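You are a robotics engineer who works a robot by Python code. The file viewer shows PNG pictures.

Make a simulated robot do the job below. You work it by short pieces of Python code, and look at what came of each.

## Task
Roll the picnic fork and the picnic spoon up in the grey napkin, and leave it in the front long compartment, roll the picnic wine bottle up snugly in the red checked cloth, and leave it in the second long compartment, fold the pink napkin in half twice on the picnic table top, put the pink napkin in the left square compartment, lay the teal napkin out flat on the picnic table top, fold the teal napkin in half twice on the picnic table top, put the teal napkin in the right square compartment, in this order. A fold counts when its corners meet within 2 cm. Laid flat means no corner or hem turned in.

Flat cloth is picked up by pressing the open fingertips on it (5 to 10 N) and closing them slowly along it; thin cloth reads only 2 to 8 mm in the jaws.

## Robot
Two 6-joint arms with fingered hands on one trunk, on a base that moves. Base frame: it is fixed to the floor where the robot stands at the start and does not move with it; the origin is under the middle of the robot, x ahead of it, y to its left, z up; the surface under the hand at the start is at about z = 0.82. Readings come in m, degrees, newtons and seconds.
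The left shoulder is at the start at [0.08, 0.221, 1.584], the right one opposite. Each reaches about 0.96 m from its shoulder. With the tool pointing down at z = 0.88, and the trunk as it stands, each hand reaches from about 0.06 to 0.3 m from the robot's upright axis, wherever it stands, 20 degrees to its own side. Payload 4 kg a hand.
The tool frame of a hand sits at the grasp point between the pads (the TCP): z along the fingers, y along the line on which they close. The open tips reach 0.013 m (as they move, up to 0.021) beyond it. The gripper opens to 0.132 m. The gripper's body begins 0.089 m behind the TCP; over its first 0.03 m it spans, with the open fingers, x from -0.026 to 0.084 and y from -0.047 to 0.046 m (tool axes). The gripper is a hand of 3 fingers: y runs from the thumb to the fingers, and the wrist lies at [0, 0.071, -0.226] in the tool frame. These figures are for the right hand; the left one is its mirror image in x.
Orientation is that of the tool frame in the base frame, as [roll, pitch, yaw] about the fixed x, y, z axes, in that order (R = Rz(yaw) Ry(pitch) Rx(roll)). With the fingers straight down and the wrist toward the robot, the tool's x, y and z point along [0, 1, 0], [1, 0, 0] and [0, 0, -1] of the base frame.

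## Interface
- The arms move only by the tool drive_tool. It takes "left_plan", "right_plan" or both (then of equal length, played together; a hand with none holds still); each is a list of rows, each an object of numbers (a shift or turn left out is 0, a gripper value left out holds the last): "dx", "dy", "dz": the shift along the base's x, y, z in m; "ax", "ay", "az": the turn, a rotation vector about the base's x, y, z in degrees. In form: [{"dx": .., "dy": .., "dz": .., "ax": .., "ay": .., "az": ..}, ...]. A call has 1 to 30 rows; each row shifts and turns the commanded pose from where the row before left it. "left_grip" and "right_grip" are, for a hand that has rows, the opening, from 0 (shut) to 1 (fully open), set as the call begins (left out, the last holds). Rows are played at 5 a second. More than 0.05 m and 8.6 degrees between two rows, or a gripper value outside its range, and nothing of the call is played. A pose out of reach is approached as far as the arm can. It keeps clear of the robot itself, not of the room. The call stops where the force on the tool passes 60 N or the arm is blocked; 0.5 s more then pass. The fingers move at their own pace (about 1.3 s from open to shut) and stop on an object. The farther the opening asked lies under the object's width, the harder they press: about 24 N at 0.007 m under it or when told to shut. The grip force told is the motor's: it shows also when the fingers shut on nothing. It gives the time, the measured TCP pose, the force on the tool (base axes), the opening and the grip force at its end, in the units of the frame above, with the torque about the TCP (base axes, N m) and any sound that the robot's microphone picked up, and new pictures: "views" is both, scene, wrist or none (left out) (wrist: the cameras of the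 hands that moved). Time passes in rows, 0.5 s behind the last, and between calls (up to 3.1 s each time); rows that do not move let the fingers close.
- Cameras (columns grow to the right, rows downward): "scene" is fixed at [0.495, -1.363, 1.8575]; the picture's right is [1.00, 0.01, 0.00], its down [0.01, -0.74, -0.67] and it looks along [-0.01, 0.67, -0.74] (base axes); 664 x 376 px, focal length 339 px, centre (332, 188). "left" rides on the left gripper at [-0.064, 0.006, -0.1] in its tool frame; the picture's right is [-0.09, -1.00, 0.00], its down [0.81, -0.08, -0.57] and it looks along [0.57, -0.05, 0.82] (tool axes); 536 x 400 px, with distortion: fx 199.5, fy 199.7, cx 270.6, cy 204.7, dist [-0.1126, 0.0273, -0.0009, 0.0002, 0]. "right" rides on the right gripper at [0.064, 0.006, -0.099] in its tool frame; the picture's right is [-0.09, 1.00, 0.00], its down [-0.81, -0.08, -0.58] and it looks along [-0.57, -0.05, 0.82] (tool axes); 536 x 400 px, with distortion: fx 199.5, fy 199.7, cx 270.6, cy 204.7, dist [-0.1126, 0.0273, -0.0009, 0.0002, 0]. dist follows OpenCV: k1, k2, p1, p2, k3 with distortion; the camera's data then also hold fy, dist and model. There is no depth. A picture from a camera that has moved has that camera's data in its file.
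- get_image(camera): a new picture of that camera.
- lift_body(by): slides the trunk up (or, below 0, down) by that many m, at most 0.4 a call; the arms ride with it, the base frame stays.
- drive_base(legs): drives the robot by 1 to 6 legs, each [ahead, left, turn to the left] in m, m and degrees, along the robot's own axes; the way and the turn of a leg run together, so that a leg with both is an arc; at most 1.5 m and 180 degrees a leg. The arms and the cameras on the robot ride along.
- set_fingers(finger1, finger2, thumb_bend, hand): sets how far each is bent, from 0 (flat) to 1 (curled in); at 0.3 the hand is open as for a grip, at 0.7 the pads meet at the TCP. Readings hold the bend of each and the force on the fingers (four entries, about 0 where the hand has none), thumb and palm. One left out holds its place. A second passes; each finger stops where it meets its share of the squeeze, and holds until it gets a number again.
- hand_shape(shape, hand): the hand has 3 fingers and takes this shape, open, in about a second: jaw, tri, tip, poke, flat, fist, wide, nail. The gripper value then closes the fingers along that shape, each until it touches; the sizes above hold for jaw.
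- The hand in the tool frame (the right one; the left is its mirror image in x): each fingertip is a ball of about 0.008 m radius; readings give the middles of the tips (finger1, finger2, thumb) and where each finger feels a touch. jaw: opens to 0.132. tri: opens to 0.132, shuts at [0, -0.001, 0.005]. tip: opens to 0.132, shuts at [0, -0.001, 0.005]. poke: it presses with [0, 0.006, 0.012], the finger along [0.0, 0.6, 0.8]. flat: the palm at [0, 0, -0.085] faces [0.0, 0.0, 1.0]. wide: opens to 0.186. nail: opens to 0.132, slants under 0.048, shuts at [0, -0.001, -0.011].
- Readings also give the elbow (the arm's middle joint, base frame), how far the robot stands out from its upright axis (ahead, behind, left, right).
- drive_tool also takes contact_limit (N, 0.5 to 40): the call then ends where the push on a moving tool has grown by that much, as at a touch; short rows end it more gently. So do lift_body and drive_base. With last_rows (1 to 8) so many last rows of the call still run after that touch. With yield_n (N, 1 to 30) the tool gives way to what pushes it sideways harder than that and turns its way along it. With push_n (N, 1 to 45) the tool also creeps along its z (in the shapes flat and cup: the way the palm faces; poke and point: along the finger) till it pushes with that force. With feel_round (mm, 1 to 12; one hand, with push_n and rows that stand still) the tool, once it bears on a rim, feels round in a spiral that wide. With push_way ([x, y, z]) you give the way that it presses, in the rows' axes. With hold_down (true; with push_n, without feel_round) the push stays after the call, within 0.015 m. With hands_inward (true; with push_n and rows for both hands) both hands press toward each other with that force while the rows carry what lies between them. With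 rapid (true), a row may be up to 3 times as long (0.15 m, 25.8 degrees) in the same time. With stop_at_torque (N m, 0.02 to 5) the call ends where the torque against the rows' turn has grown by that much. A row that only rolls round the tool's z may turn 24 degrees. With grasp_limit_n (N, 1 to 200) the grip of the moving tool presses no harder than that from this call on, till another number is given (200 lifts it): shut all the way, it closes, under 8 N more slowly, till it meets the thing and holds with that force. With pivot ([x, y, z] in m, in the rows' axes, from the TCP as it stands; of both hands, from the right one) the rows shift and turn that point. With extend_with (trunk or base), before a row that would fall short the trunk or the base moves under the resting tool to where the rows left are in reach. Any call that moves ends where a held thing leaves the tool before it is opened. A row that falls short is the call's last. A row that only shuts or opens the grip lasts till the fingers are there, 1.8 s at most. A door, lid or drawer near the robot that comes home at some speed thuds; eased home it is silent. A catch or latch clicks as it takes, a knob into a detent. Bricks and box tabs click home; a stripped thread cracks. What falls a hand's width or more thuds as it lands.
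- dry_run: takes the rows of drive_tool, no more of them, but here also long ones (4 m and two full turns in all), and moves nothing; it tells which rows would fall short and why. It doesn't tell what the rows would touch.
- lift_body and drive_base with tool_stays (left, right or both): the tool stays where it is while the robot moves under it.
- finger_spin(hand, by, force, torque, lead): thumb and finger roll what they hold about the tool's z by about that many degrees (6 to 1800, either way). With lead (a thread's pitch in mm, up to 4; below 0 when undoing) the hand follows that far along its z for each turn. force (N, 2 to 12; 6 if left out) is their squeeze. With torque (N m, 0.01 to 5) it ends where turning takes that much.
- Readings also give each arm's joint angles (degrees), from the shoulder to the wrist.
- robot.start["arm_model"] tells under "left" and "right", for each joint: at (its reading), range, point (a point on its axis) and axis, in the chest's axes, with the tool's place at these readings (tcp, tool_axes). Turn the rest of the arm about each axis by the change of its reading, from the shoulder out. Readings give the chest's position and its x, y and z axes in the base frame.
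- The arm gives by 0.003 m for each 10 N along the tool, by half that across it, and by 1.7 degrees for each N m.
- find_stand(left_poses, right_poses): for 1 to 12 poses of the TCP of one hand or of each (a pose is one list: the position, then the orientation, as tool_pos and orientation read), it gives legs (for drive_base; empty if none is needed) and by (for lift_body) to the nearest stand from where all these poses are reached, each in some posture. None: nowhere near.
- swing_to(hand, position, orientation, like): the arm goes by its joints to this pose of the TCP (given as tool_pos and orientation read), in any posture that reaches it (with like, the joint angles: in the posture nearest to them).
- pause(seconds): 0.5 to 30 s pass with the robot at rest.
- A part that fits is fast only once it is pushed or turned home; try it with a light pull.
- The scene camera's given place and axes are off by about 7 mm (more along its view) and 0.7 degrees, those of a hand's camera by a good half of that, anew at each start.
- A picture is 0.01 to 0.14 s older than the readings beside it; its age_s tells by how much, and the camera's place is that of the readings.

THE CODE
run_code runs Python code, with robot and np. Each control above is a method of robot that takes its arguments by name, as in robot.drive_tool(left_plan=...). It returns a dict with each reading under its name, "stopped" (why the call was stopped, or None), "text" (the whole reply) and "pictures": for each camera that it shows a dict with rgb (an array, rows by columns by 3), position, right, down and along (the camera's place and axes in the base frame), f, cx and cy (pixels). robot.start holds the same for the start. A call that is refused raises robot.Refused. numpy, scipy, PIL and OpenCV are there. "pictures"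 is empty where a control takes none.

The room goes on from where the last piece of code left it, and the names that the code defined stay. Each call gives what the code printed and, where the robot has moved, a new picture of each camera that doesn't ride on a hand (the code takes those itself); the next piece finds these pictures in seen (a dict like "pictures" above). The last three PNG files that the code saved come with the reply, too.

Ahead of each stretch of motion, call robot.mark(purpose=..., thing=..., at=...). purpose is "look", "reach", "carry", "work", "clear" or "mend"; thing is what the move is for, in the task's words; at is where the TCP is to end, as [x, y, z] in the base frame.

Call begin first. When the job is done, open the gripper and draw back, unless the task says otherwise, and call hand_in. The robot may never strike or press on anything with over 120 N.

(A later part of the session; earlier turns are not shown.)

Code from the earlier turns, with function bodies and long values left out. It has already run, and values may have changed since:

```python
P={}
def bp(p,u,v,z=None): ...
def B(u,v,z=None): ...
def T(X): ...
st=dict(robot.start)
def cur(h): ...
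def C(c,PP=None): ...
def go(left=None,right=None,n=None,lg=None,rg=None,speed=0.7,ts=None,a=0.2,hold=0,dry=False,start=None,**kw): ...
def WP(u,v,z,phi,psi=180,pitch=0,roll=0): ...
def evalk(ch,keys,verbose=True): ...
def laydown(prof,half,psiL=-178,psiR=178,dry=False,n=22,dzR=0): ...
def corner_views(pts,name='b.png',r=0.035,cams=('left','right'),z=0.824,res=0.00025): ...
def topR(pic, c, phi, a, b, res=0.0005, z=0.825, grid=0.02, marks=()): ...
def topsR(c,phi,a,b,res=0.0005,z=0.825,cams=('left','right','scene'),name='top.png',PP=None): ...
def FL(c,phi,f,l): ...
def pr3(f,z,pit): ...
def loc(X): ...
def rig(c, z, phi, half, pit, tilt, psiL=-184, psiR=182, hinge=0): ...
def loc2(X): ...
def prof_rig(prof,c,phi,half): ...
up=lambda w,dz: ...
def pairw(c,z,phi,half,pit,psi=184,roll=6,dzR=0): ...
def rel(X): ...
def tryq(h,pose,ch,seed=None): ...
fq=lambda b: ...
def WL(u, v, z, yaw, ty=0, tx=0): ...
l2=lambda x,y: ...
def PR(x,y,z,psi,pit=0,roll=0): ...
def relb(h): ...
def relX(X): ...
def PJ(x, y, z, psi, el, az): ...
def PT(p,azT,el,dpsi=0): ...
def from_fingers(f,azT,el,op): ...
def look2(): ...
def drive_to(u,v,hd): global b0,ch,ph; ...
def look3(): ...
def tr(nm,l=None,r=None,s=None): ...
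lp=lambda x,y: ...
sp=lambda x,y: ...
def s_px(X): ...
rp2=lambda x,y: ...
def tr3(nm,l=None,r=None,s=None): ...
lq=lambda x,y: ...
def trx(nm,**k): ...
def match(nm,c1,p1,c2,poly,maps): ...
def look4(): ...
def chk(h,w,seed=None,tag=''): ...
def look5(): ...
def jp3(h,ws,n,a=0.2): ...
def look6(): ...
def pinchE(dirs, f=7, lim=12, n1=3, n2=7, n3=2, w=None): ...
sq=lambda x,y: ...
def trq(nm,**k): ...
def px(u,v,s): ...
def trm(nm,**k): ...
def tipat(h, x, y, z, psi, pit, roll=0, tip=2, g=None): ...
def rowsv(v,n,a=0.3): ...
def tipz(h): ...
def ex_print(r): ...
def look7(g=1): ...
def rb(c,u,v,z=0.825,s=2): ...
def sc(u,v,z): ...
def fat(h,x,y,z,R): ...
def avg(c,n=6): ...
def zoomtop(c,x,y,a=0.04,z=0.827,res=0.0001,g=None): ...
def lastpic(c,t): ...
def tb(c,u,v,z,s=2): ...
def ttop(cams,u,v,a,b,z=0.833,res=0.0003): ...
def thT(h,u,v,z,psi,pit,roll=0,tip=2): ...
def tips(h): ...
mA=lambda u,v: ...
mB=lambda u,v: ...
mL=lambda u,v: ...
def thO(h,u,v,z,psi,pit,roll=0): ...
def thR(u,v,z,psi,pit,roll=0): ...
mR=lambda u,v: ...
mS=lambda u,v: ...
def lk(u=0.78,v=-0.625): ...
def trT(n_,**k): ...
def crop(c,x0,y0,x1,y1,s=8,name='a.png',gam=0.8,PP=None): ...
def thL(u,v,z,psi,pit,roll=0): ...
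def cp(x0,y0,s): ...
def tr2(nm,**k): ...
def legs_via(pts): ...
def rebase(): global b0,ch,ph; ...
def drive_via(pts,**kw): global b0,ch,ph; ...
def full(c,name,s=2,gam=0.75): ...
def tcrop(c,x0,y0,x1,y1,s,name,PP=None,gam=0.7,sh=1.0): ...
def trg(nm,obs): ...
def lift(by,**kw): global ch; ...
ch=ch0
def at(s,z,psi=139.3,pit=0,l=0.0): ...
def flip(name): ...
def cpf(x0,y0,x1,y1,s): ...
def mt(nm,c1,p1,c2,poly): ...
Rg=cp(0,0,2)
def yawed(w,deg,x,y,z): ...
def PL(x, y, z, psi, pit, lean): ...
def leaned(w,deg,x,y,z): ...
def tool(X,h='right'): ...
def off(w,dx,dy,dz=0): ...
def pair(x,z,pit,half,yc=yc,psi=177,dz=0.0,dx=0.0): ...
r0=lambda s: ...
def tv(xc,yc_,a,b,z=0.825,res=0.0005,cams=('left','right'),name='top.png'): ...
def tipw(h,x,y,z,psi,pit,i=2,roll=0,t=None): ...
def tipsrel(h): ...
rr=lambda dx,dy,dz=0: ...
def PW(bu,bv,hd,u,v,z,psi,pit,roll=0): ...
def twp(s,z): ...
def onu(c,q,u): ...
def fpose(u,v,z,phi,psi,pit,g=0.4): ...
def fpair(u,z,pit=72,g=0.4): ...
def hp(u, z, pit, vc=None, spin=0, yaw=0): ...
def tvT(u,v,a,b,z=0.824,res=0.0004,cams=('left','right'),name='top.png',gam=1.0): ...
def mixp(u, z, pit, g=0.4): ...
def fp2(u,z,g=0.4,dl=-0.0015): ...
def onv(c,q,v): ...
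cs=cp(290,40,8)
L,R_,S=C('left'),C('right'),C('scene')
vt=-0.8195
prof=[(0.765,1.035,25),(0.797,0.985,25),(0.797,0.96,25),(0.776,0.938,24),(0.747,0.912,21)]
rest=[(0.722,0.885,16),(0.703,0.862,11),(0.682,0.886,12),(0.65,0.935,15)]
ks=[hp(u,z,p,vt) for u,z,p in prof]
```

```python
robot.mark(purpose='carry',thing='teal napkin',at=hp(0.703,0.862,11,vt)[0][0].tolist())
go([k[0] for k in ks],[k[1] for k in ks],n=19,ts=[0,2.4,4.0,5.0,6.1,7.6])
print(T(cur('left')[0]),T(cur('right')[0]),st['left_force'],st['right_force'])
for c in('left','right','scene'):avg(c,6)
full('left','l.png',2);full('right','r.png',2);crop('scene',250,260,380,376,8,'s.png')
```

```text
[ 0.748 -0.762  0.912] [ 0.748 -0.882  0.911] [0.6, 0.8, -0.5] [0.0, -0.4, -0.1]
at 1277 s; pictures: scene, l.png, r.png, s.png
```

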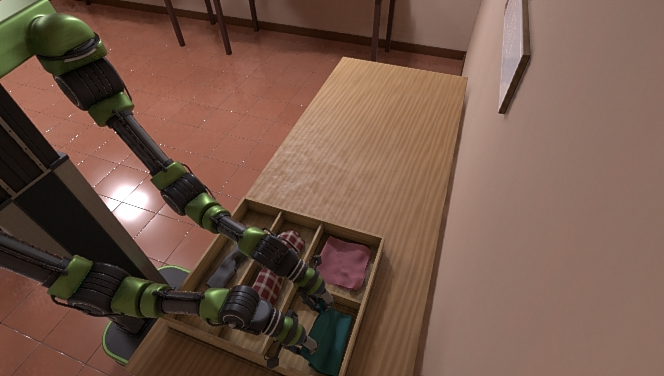

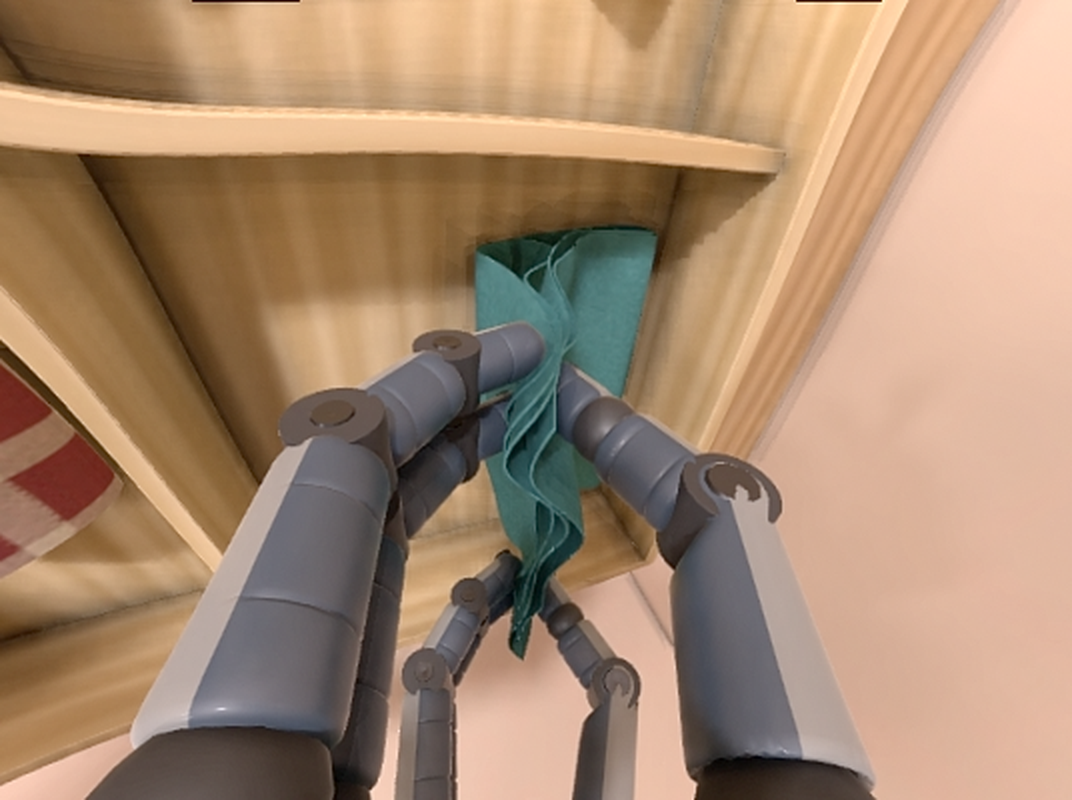

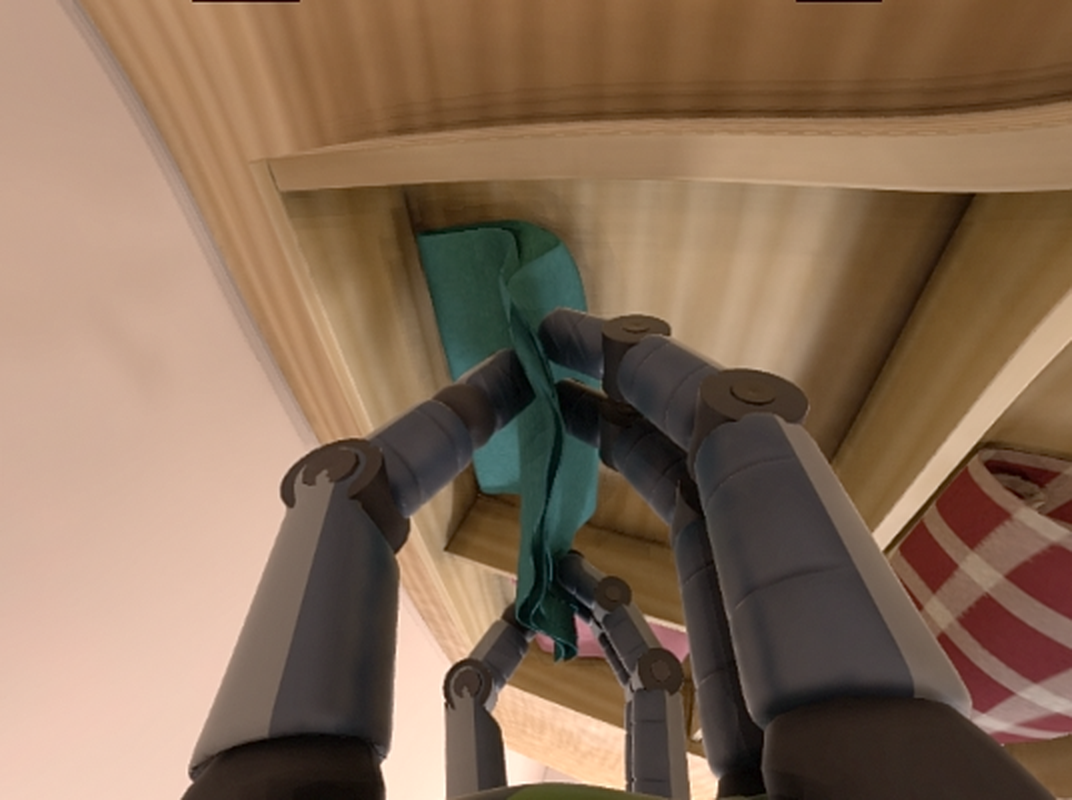

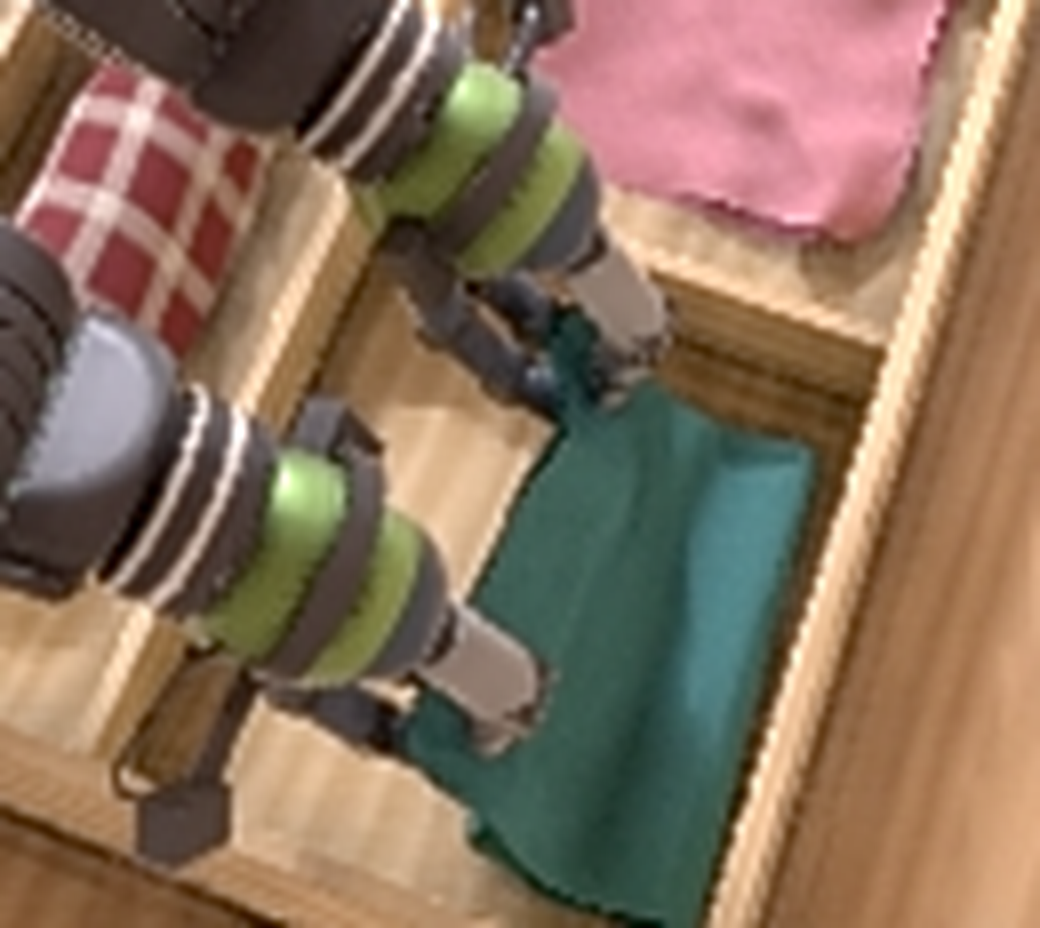

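```python
L,R_,S=C('left'),C('right'),C('scene')
trg('crease L',[(L,*Rg(656,232)),(R_,*Rg(482,493))]);trg('crease R',[(R_,*Rg(419,235)),(L,*Rg(598,487))])
ks=[hp(0.722,0.886,16,vt),hp(0.703,0.863,11,vt)]
go([k[0] for k in ks],[k[1] for k in ks],n=8)
print(T(cur('left')[0]),T(cur('right')[0]),st['left_force'],st['right_force'])
for c in('left','right','scene'):avg(c,6)
full('left','l.png',2);full('right','r.png',2);crop('scene',250,260,380,376,8,'s.png')
```

```text
crease L [ 0.825 -0.732  0.85 ] rel [0.878 0.076 0.85 ] [0.002 0.002]
crease R [ 0.829 -0.906  0.846] rel [ 0.884 -0.097  0.846] [0.002 0.002]
[ 0.702 -0.76   0.863] [ 0.701 -0.878  0.861] [0.3, -1.1, 0.6] [0.8, 0.1, 1.0]
at 1279 s; pictures: scene, l.png, r.png, s.png
```

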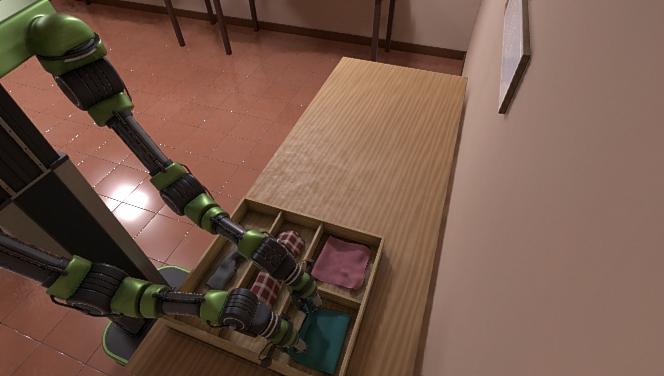

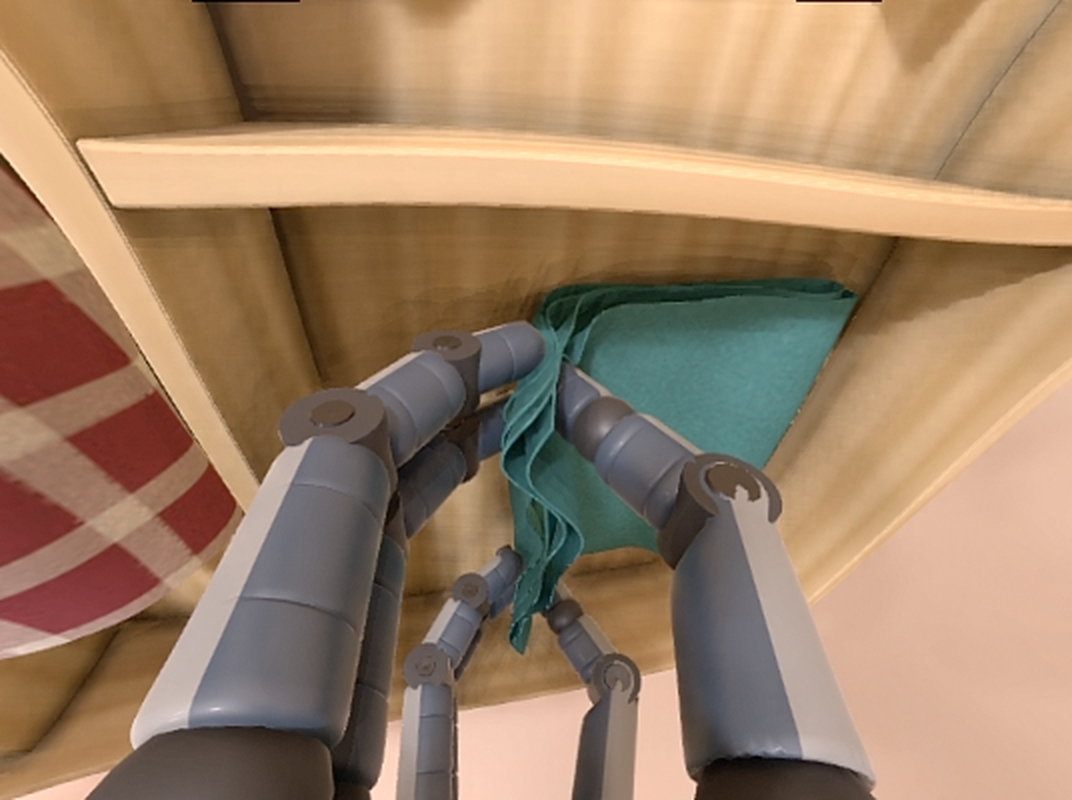

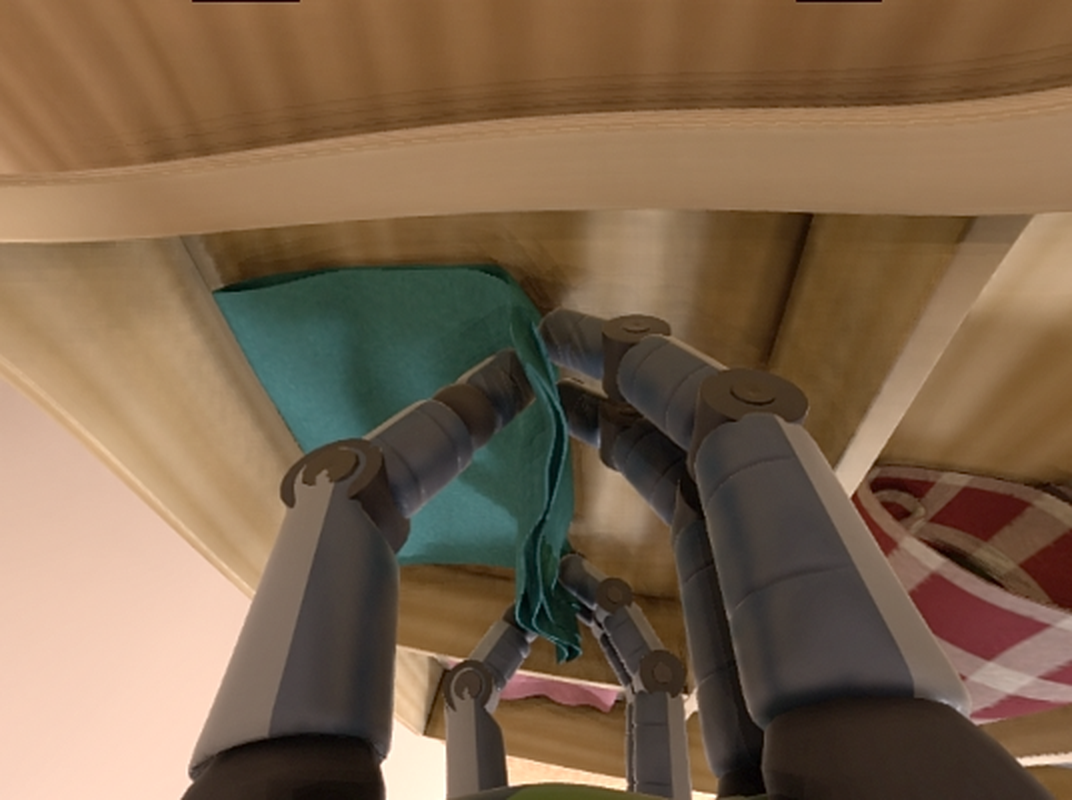

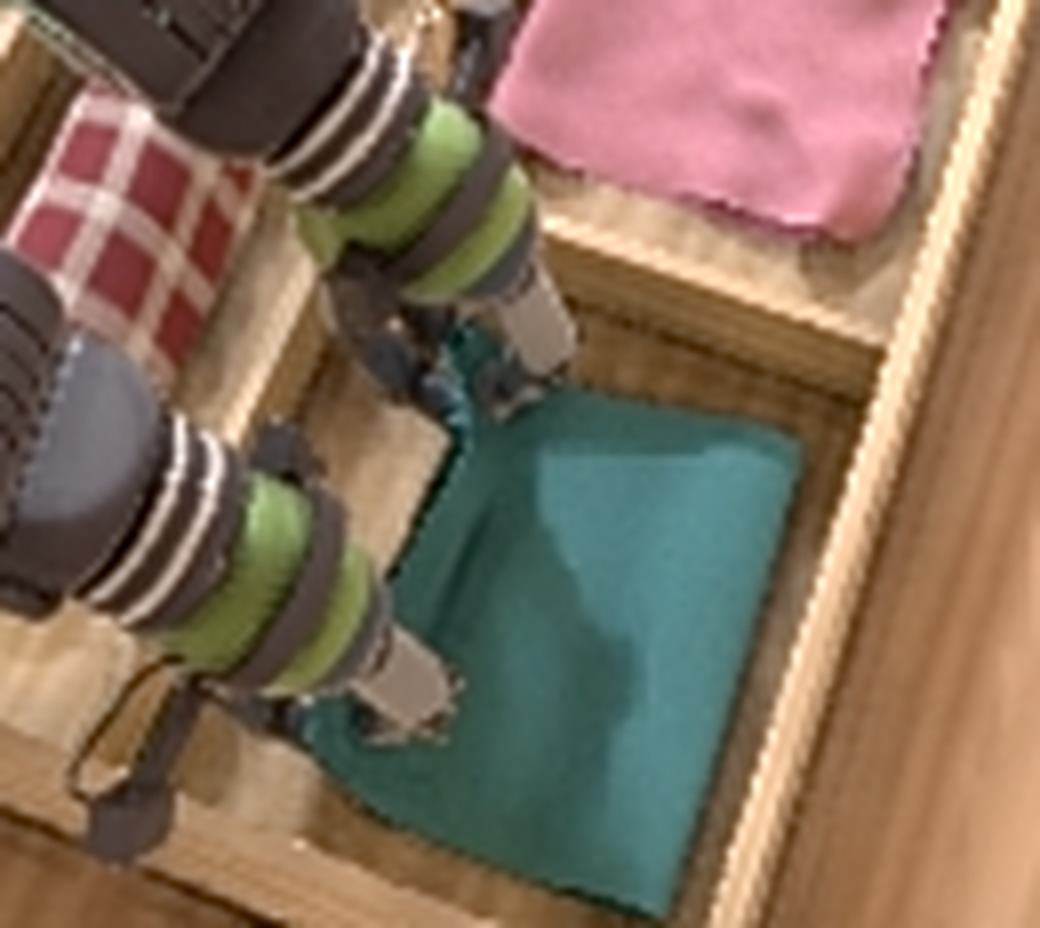

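```python
robot.mark(purpose='clear',thing='teal napkin',at=hp(0.655,0.93,15,vt)[0][0].tolist())
w=hp(0.702,0.867,11,vt)
go(w[0],w[1],n=3,lg=0.22,rg=0.22)
print(tips('left'),tips('right'),st['left_force'],st['right_force'])
for c in('left','right','scene'):avg(c,4)
full('left','l.png',2);full('right','r.png',2);crop('scene',250,260,380,376,8,'s.png')
```

```text
[array([ 0.682, -0.747,  0.858]), array([ 0.682, -0.77 ,  0.86 ]), array([ 0.728, -0.76 ,  0.869])] [array([ 0.682, -0.892,  0.858]), array([ 0.681, -0.869,  0.86 ]), array([ 0.727, -0.88 ,  0.87 ])] [-0.1, -0.2, -0.4] [-1.0, 0.1, 0.2]
at 1280 s; pictures: scene, l.png, r.png, s.png
```

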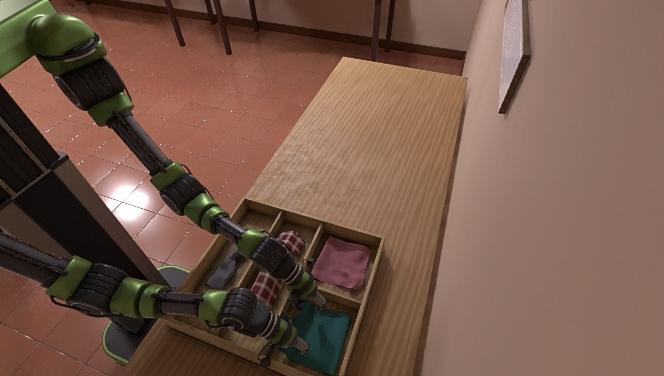

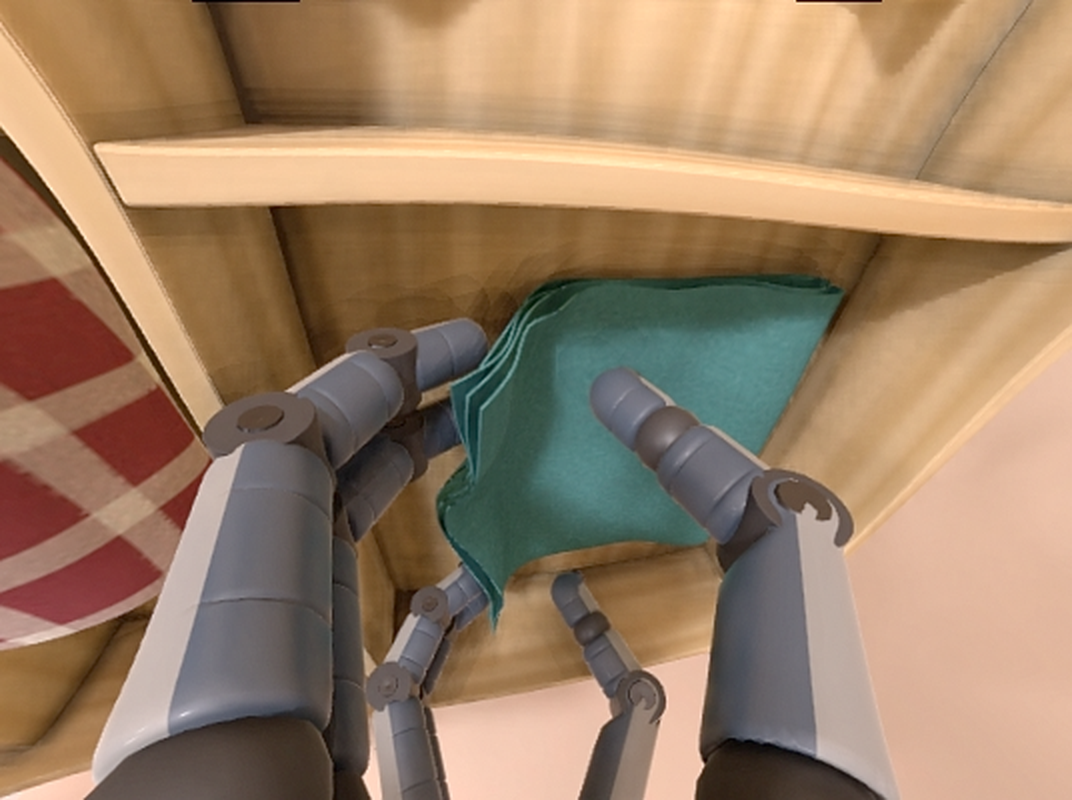

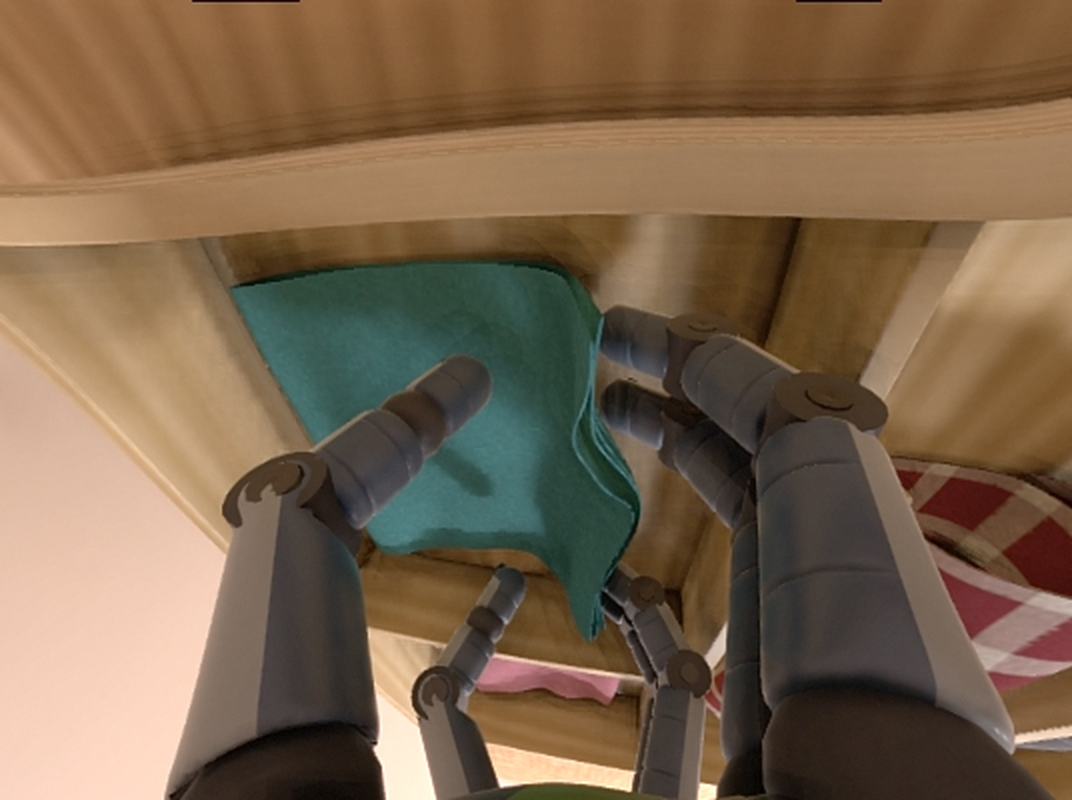

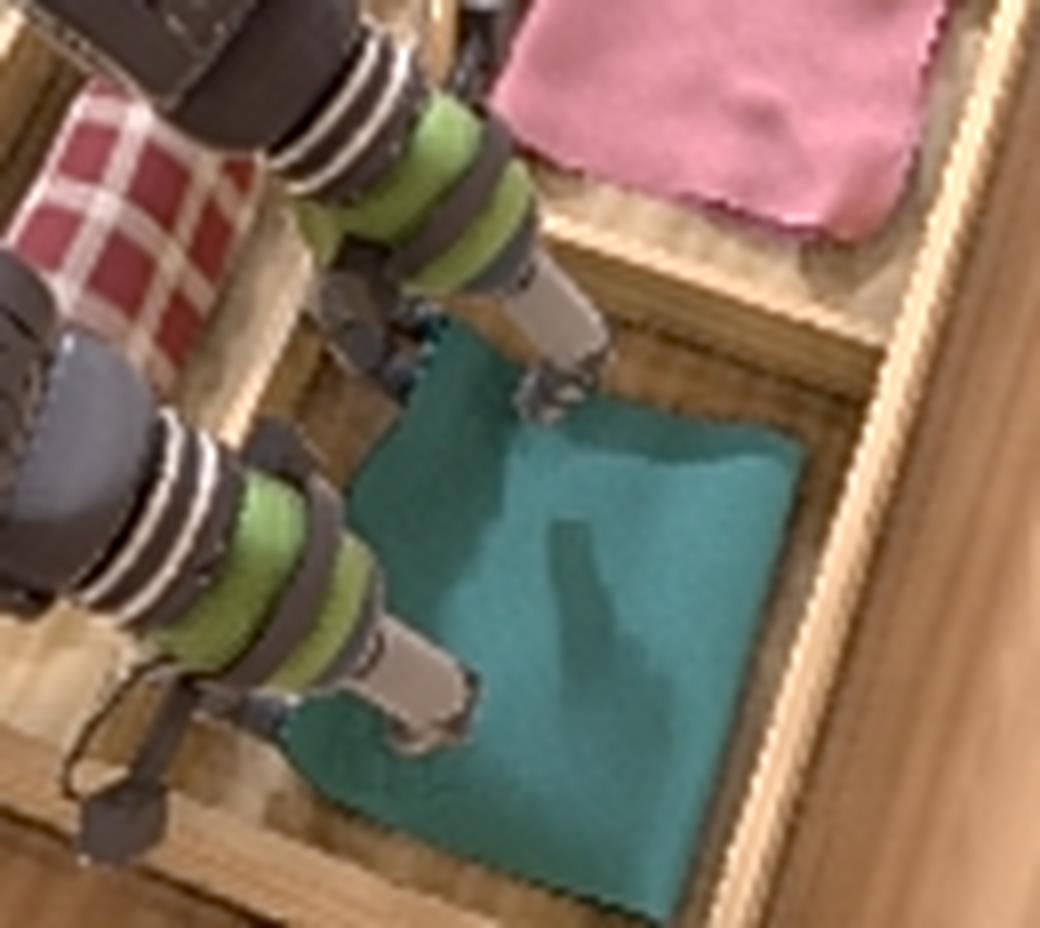

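```python
ks=[hp(0.689,0.882,11,vt),hp(0.671,0.902,12,vt),hp(0.66,0.935,13,vt),hp(0.675,0.985,14,vt)]
robot.mark(purpose='clear',thing='teal napkin',at=ks[-1][0][0].tolist())
go([k[0] for k in ks],[k[1] for k in ks],n=14,ts=[0,1.5,3,4.2,5.6])
print(tips('left'),tips('right'),st['left_force'],st['right_force'])
for c in('left','right','scene'):avg(c,8)
full('left','l.png',2);full('right','r.png',2);crop('scene',250,260,380,376,8,'s.png')
```

```text
[array([ 0.654, -0.748,  0.974]), array([ 0.654, -0.771,  0.976]), array([ 0.7  , -0.761,  0.987])] [array([ 0.654, -0.891,  0.973]), array([ 0.653, -0.868,  0.974]), array([ 0.699, -0.878,  0.986])] [-0.4, 0.3, -0.1] [-0.1, 0.3, 0.3]
at 1283 s; pictures: scene, l.png, r.png, s.png
```

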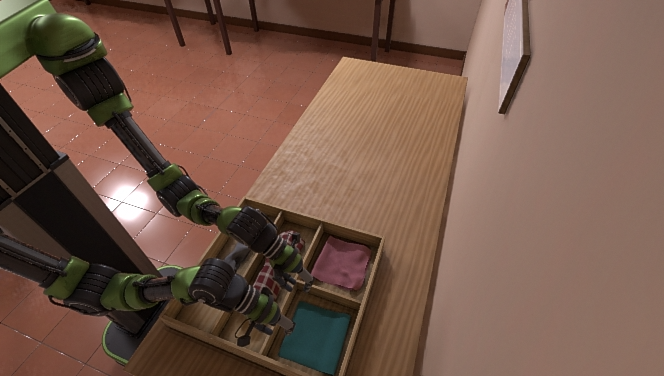

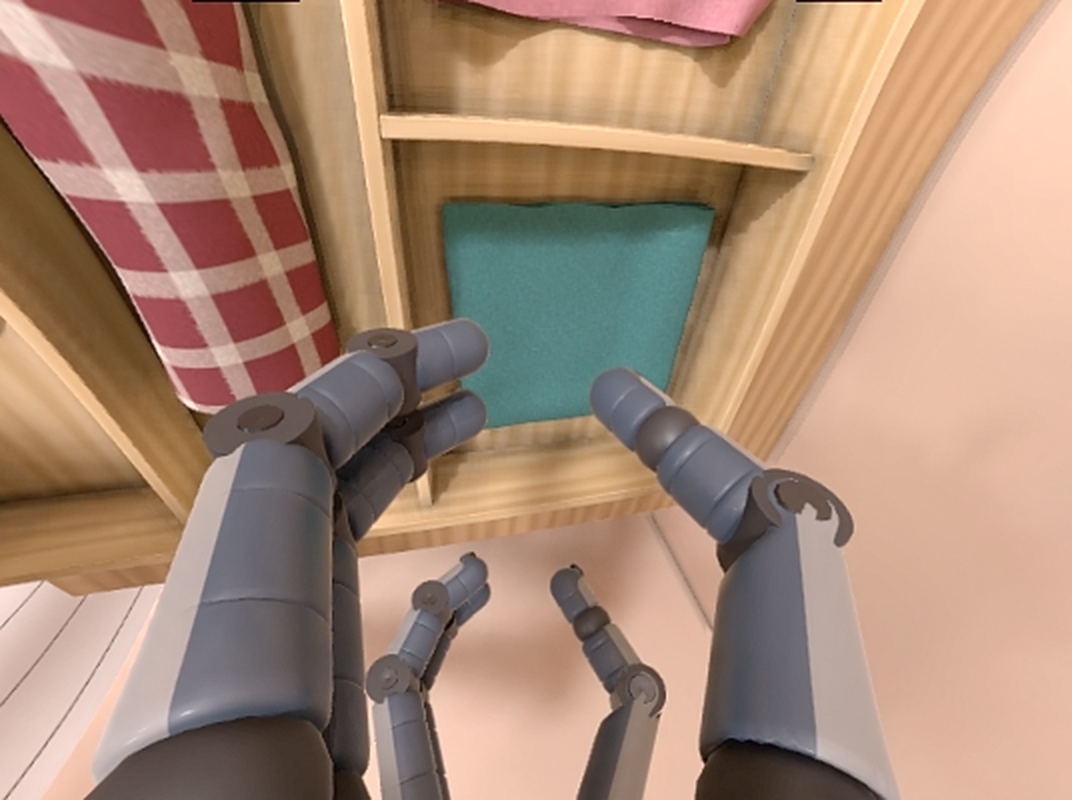

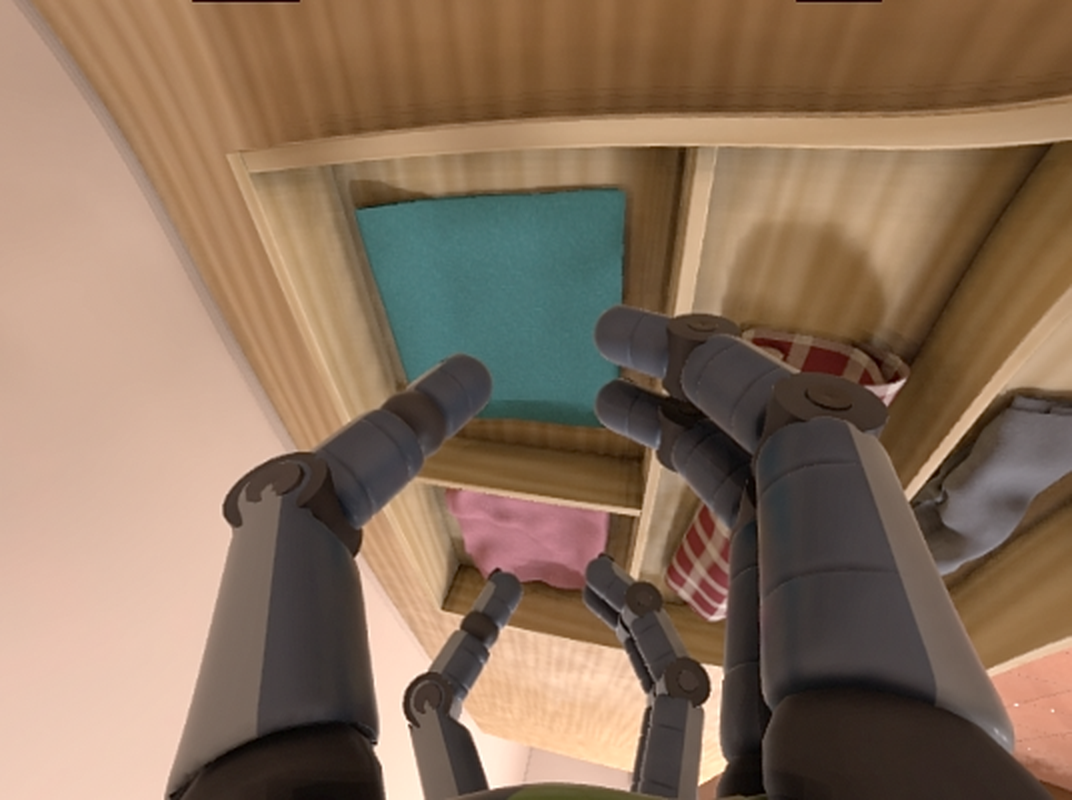

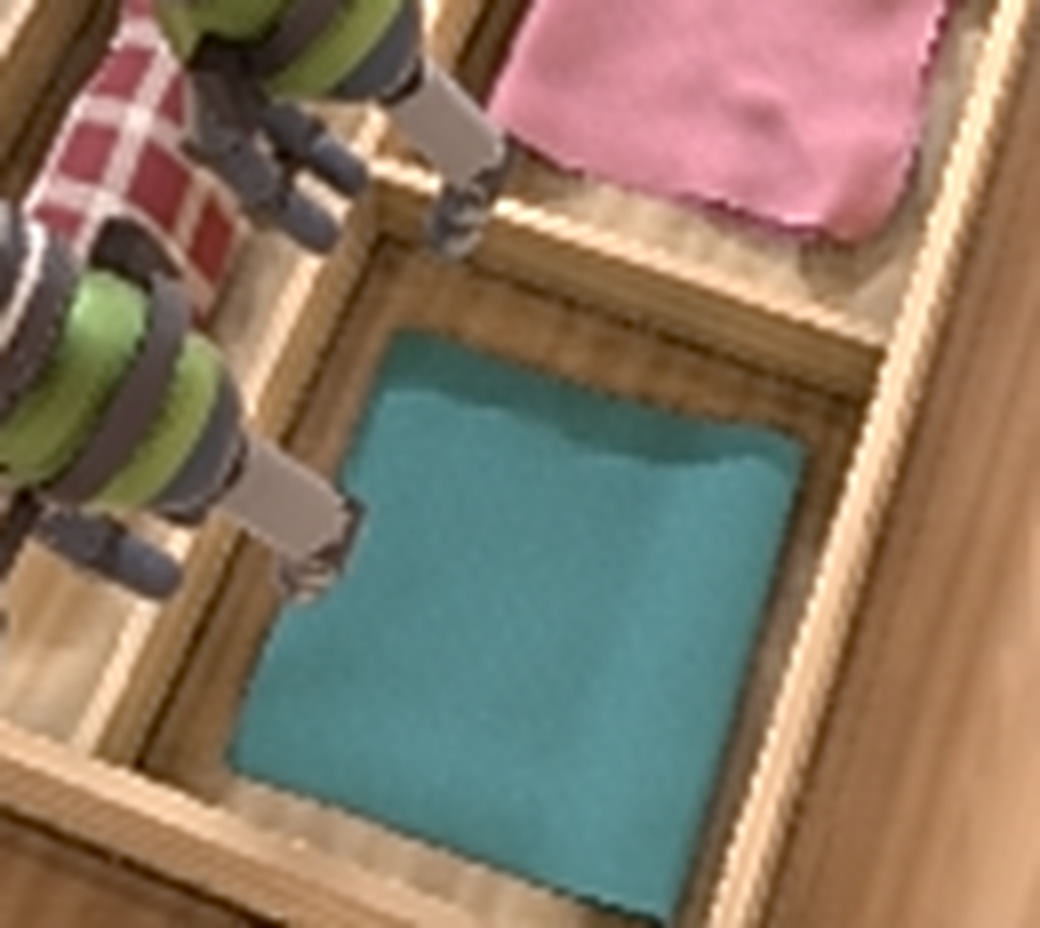

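```python
for c in('left','right'):avg(c,16)
L,R_,S=C('left'),C('right'),C('scene');cs=cp(250,260,8)
trg('open corner',[(L,*Rg(444,204)),(S,*cs(397,330))]);trg('right near',[(R_,*Rg(625,189)),(S,*cs(230,768))])
trg('far left',[(L,*Rg(714,208)),(S,*cs(805,445))]);trg('far right',[(R_,*Rg(357,210)),(S,*cs(668,922))])
tcrop('left',212,92,262,128,16,'l.png',gam=1.0,sh=1.5);tcrop('right',280,84,330,120,16,'r.png',gam=1.0,sh=1.5)
crop('left',210,0,400,50,5,'p.png')
```

```text
open corner [ 0.655 -0.739  0.828] rel [0.708 0.067 0.828] [0.002 0.002]
right near [ 0.662 -0.907  0.829] rel [ 0.717 -0.102  0.829] [0. 0.]
far left [ 0.82  -0.734  0.842] rel [0.873 0.075 0.842] [0.002 0.002]
far right [ 0.826 -0.905  0.847] rel [ 0.881 -0.096  0.847] [0.001 0.001]
at 1283 s; pictures: l.png, r.png, p.png
```

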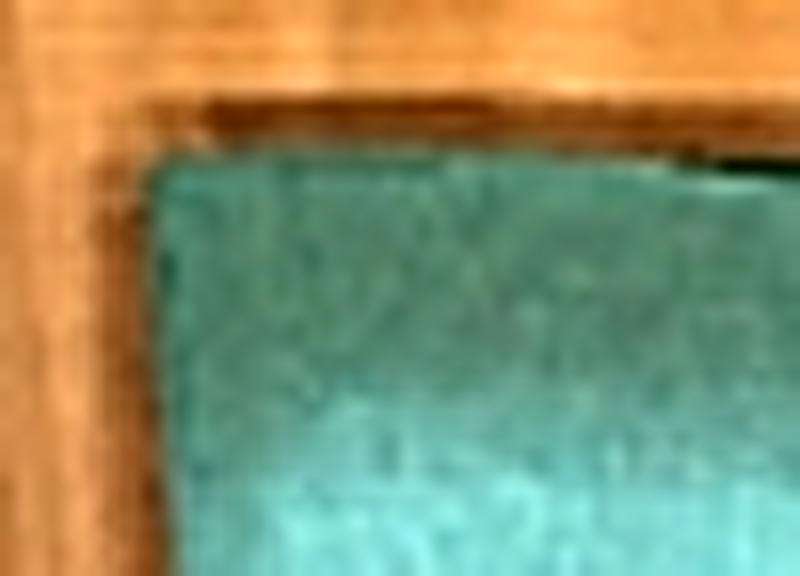

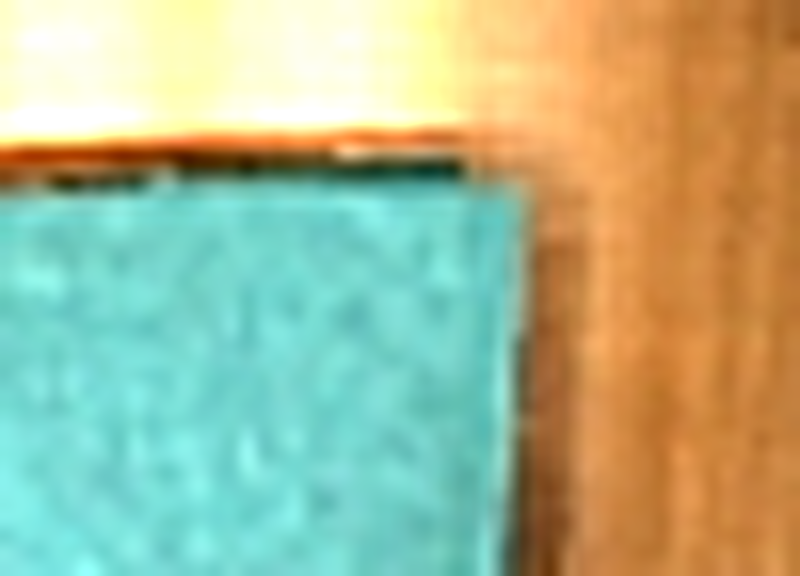

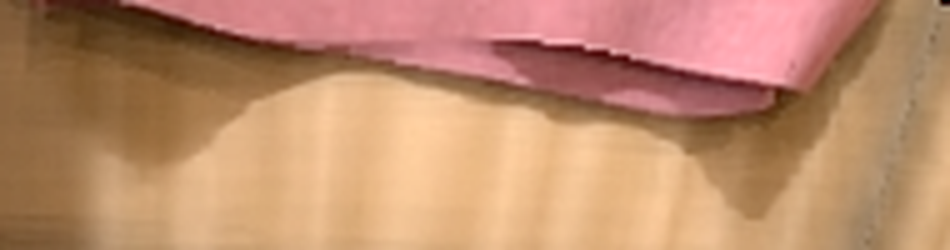

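```python
Pb={c:dict(P[c]) for c in P}
wl=WP(0.70,-0.69,1.02,0,-176,14); wr=WP(0.63,-0.90,1.06,0,176,22)
evalk(ch,[(wl,wr)])
robot.mark(purpose='clear',thing='teal napkin',at=wl[0].tolist())
go(wl,wr,n=7,lg=1.0,rg=1.0)
for c in('left','right','scene'):avg(c,12)
full('left','l.png',2);crop('scene',300,225,385,300,12,'s.png');full('right','r.png',2)
```

```text
[-12, 34, 84, -14, -66, -164] [-16, 24, 106, -17, -70, -164] hh 0.105
at 1285 s; pictures: scene, l.png, s.png, r.png
```

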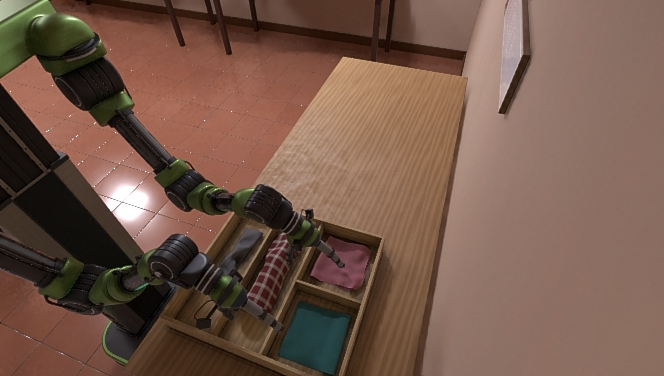

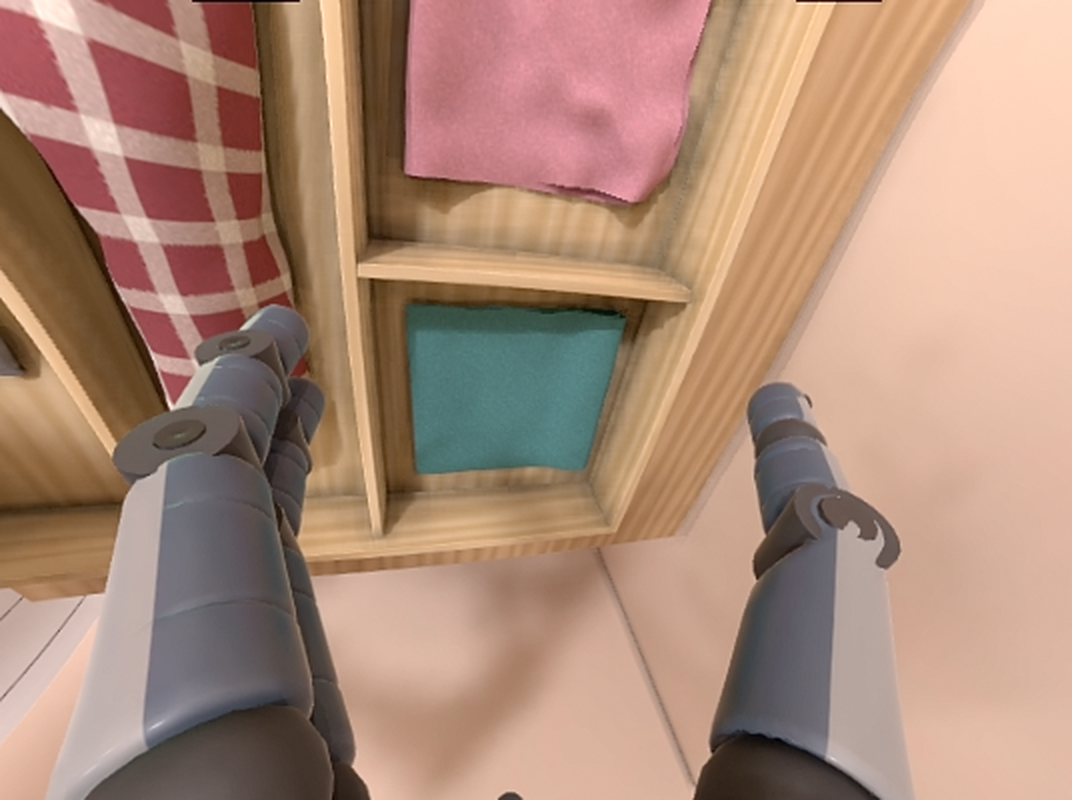

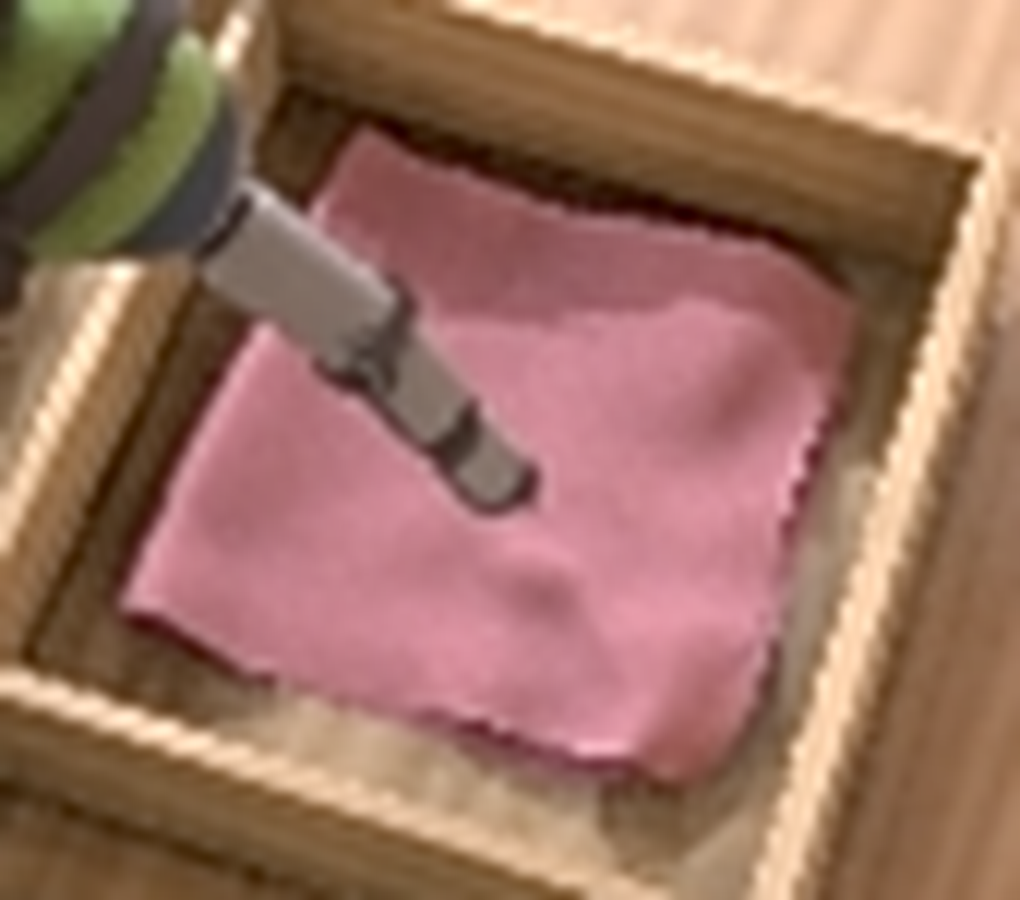

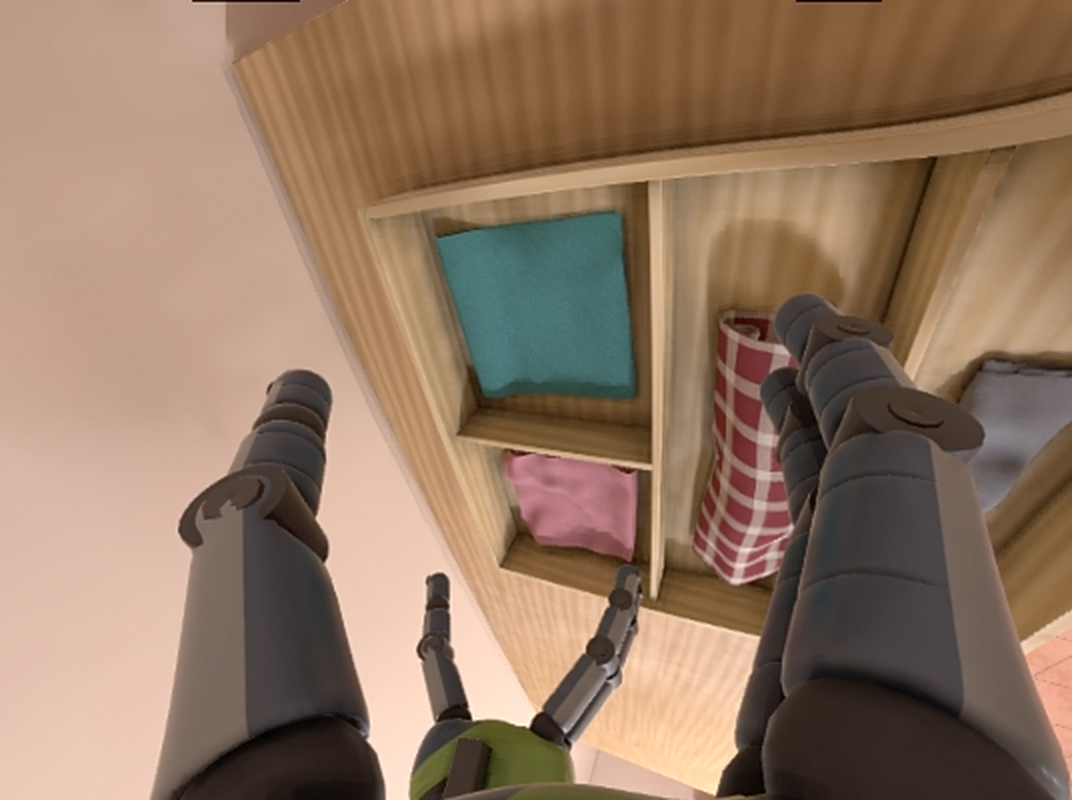

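```python
crop('left',260,50,360,115,10,'l.png',gam=1.2);crop('left',300,0,400,40,10,'l0.png',gam=1.2,PP=Pb)
crop('scene',340,270,375,298,24,'s.png',gam=1.0,PP=Pb)
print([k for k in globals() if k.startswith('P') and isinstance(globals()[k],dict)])
```

```text
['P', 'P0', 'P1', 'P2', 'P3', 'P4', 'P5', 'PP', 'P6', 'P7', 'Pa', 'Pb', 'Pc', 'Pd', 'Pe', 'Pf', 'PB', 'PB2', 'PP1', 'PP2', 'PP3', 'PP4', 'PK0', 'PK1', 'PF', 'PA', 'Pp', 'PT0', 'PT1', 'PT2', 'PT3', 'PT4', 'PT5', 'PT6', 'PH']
at 1285 s; pictures: l.png, l0.png, s.png
```

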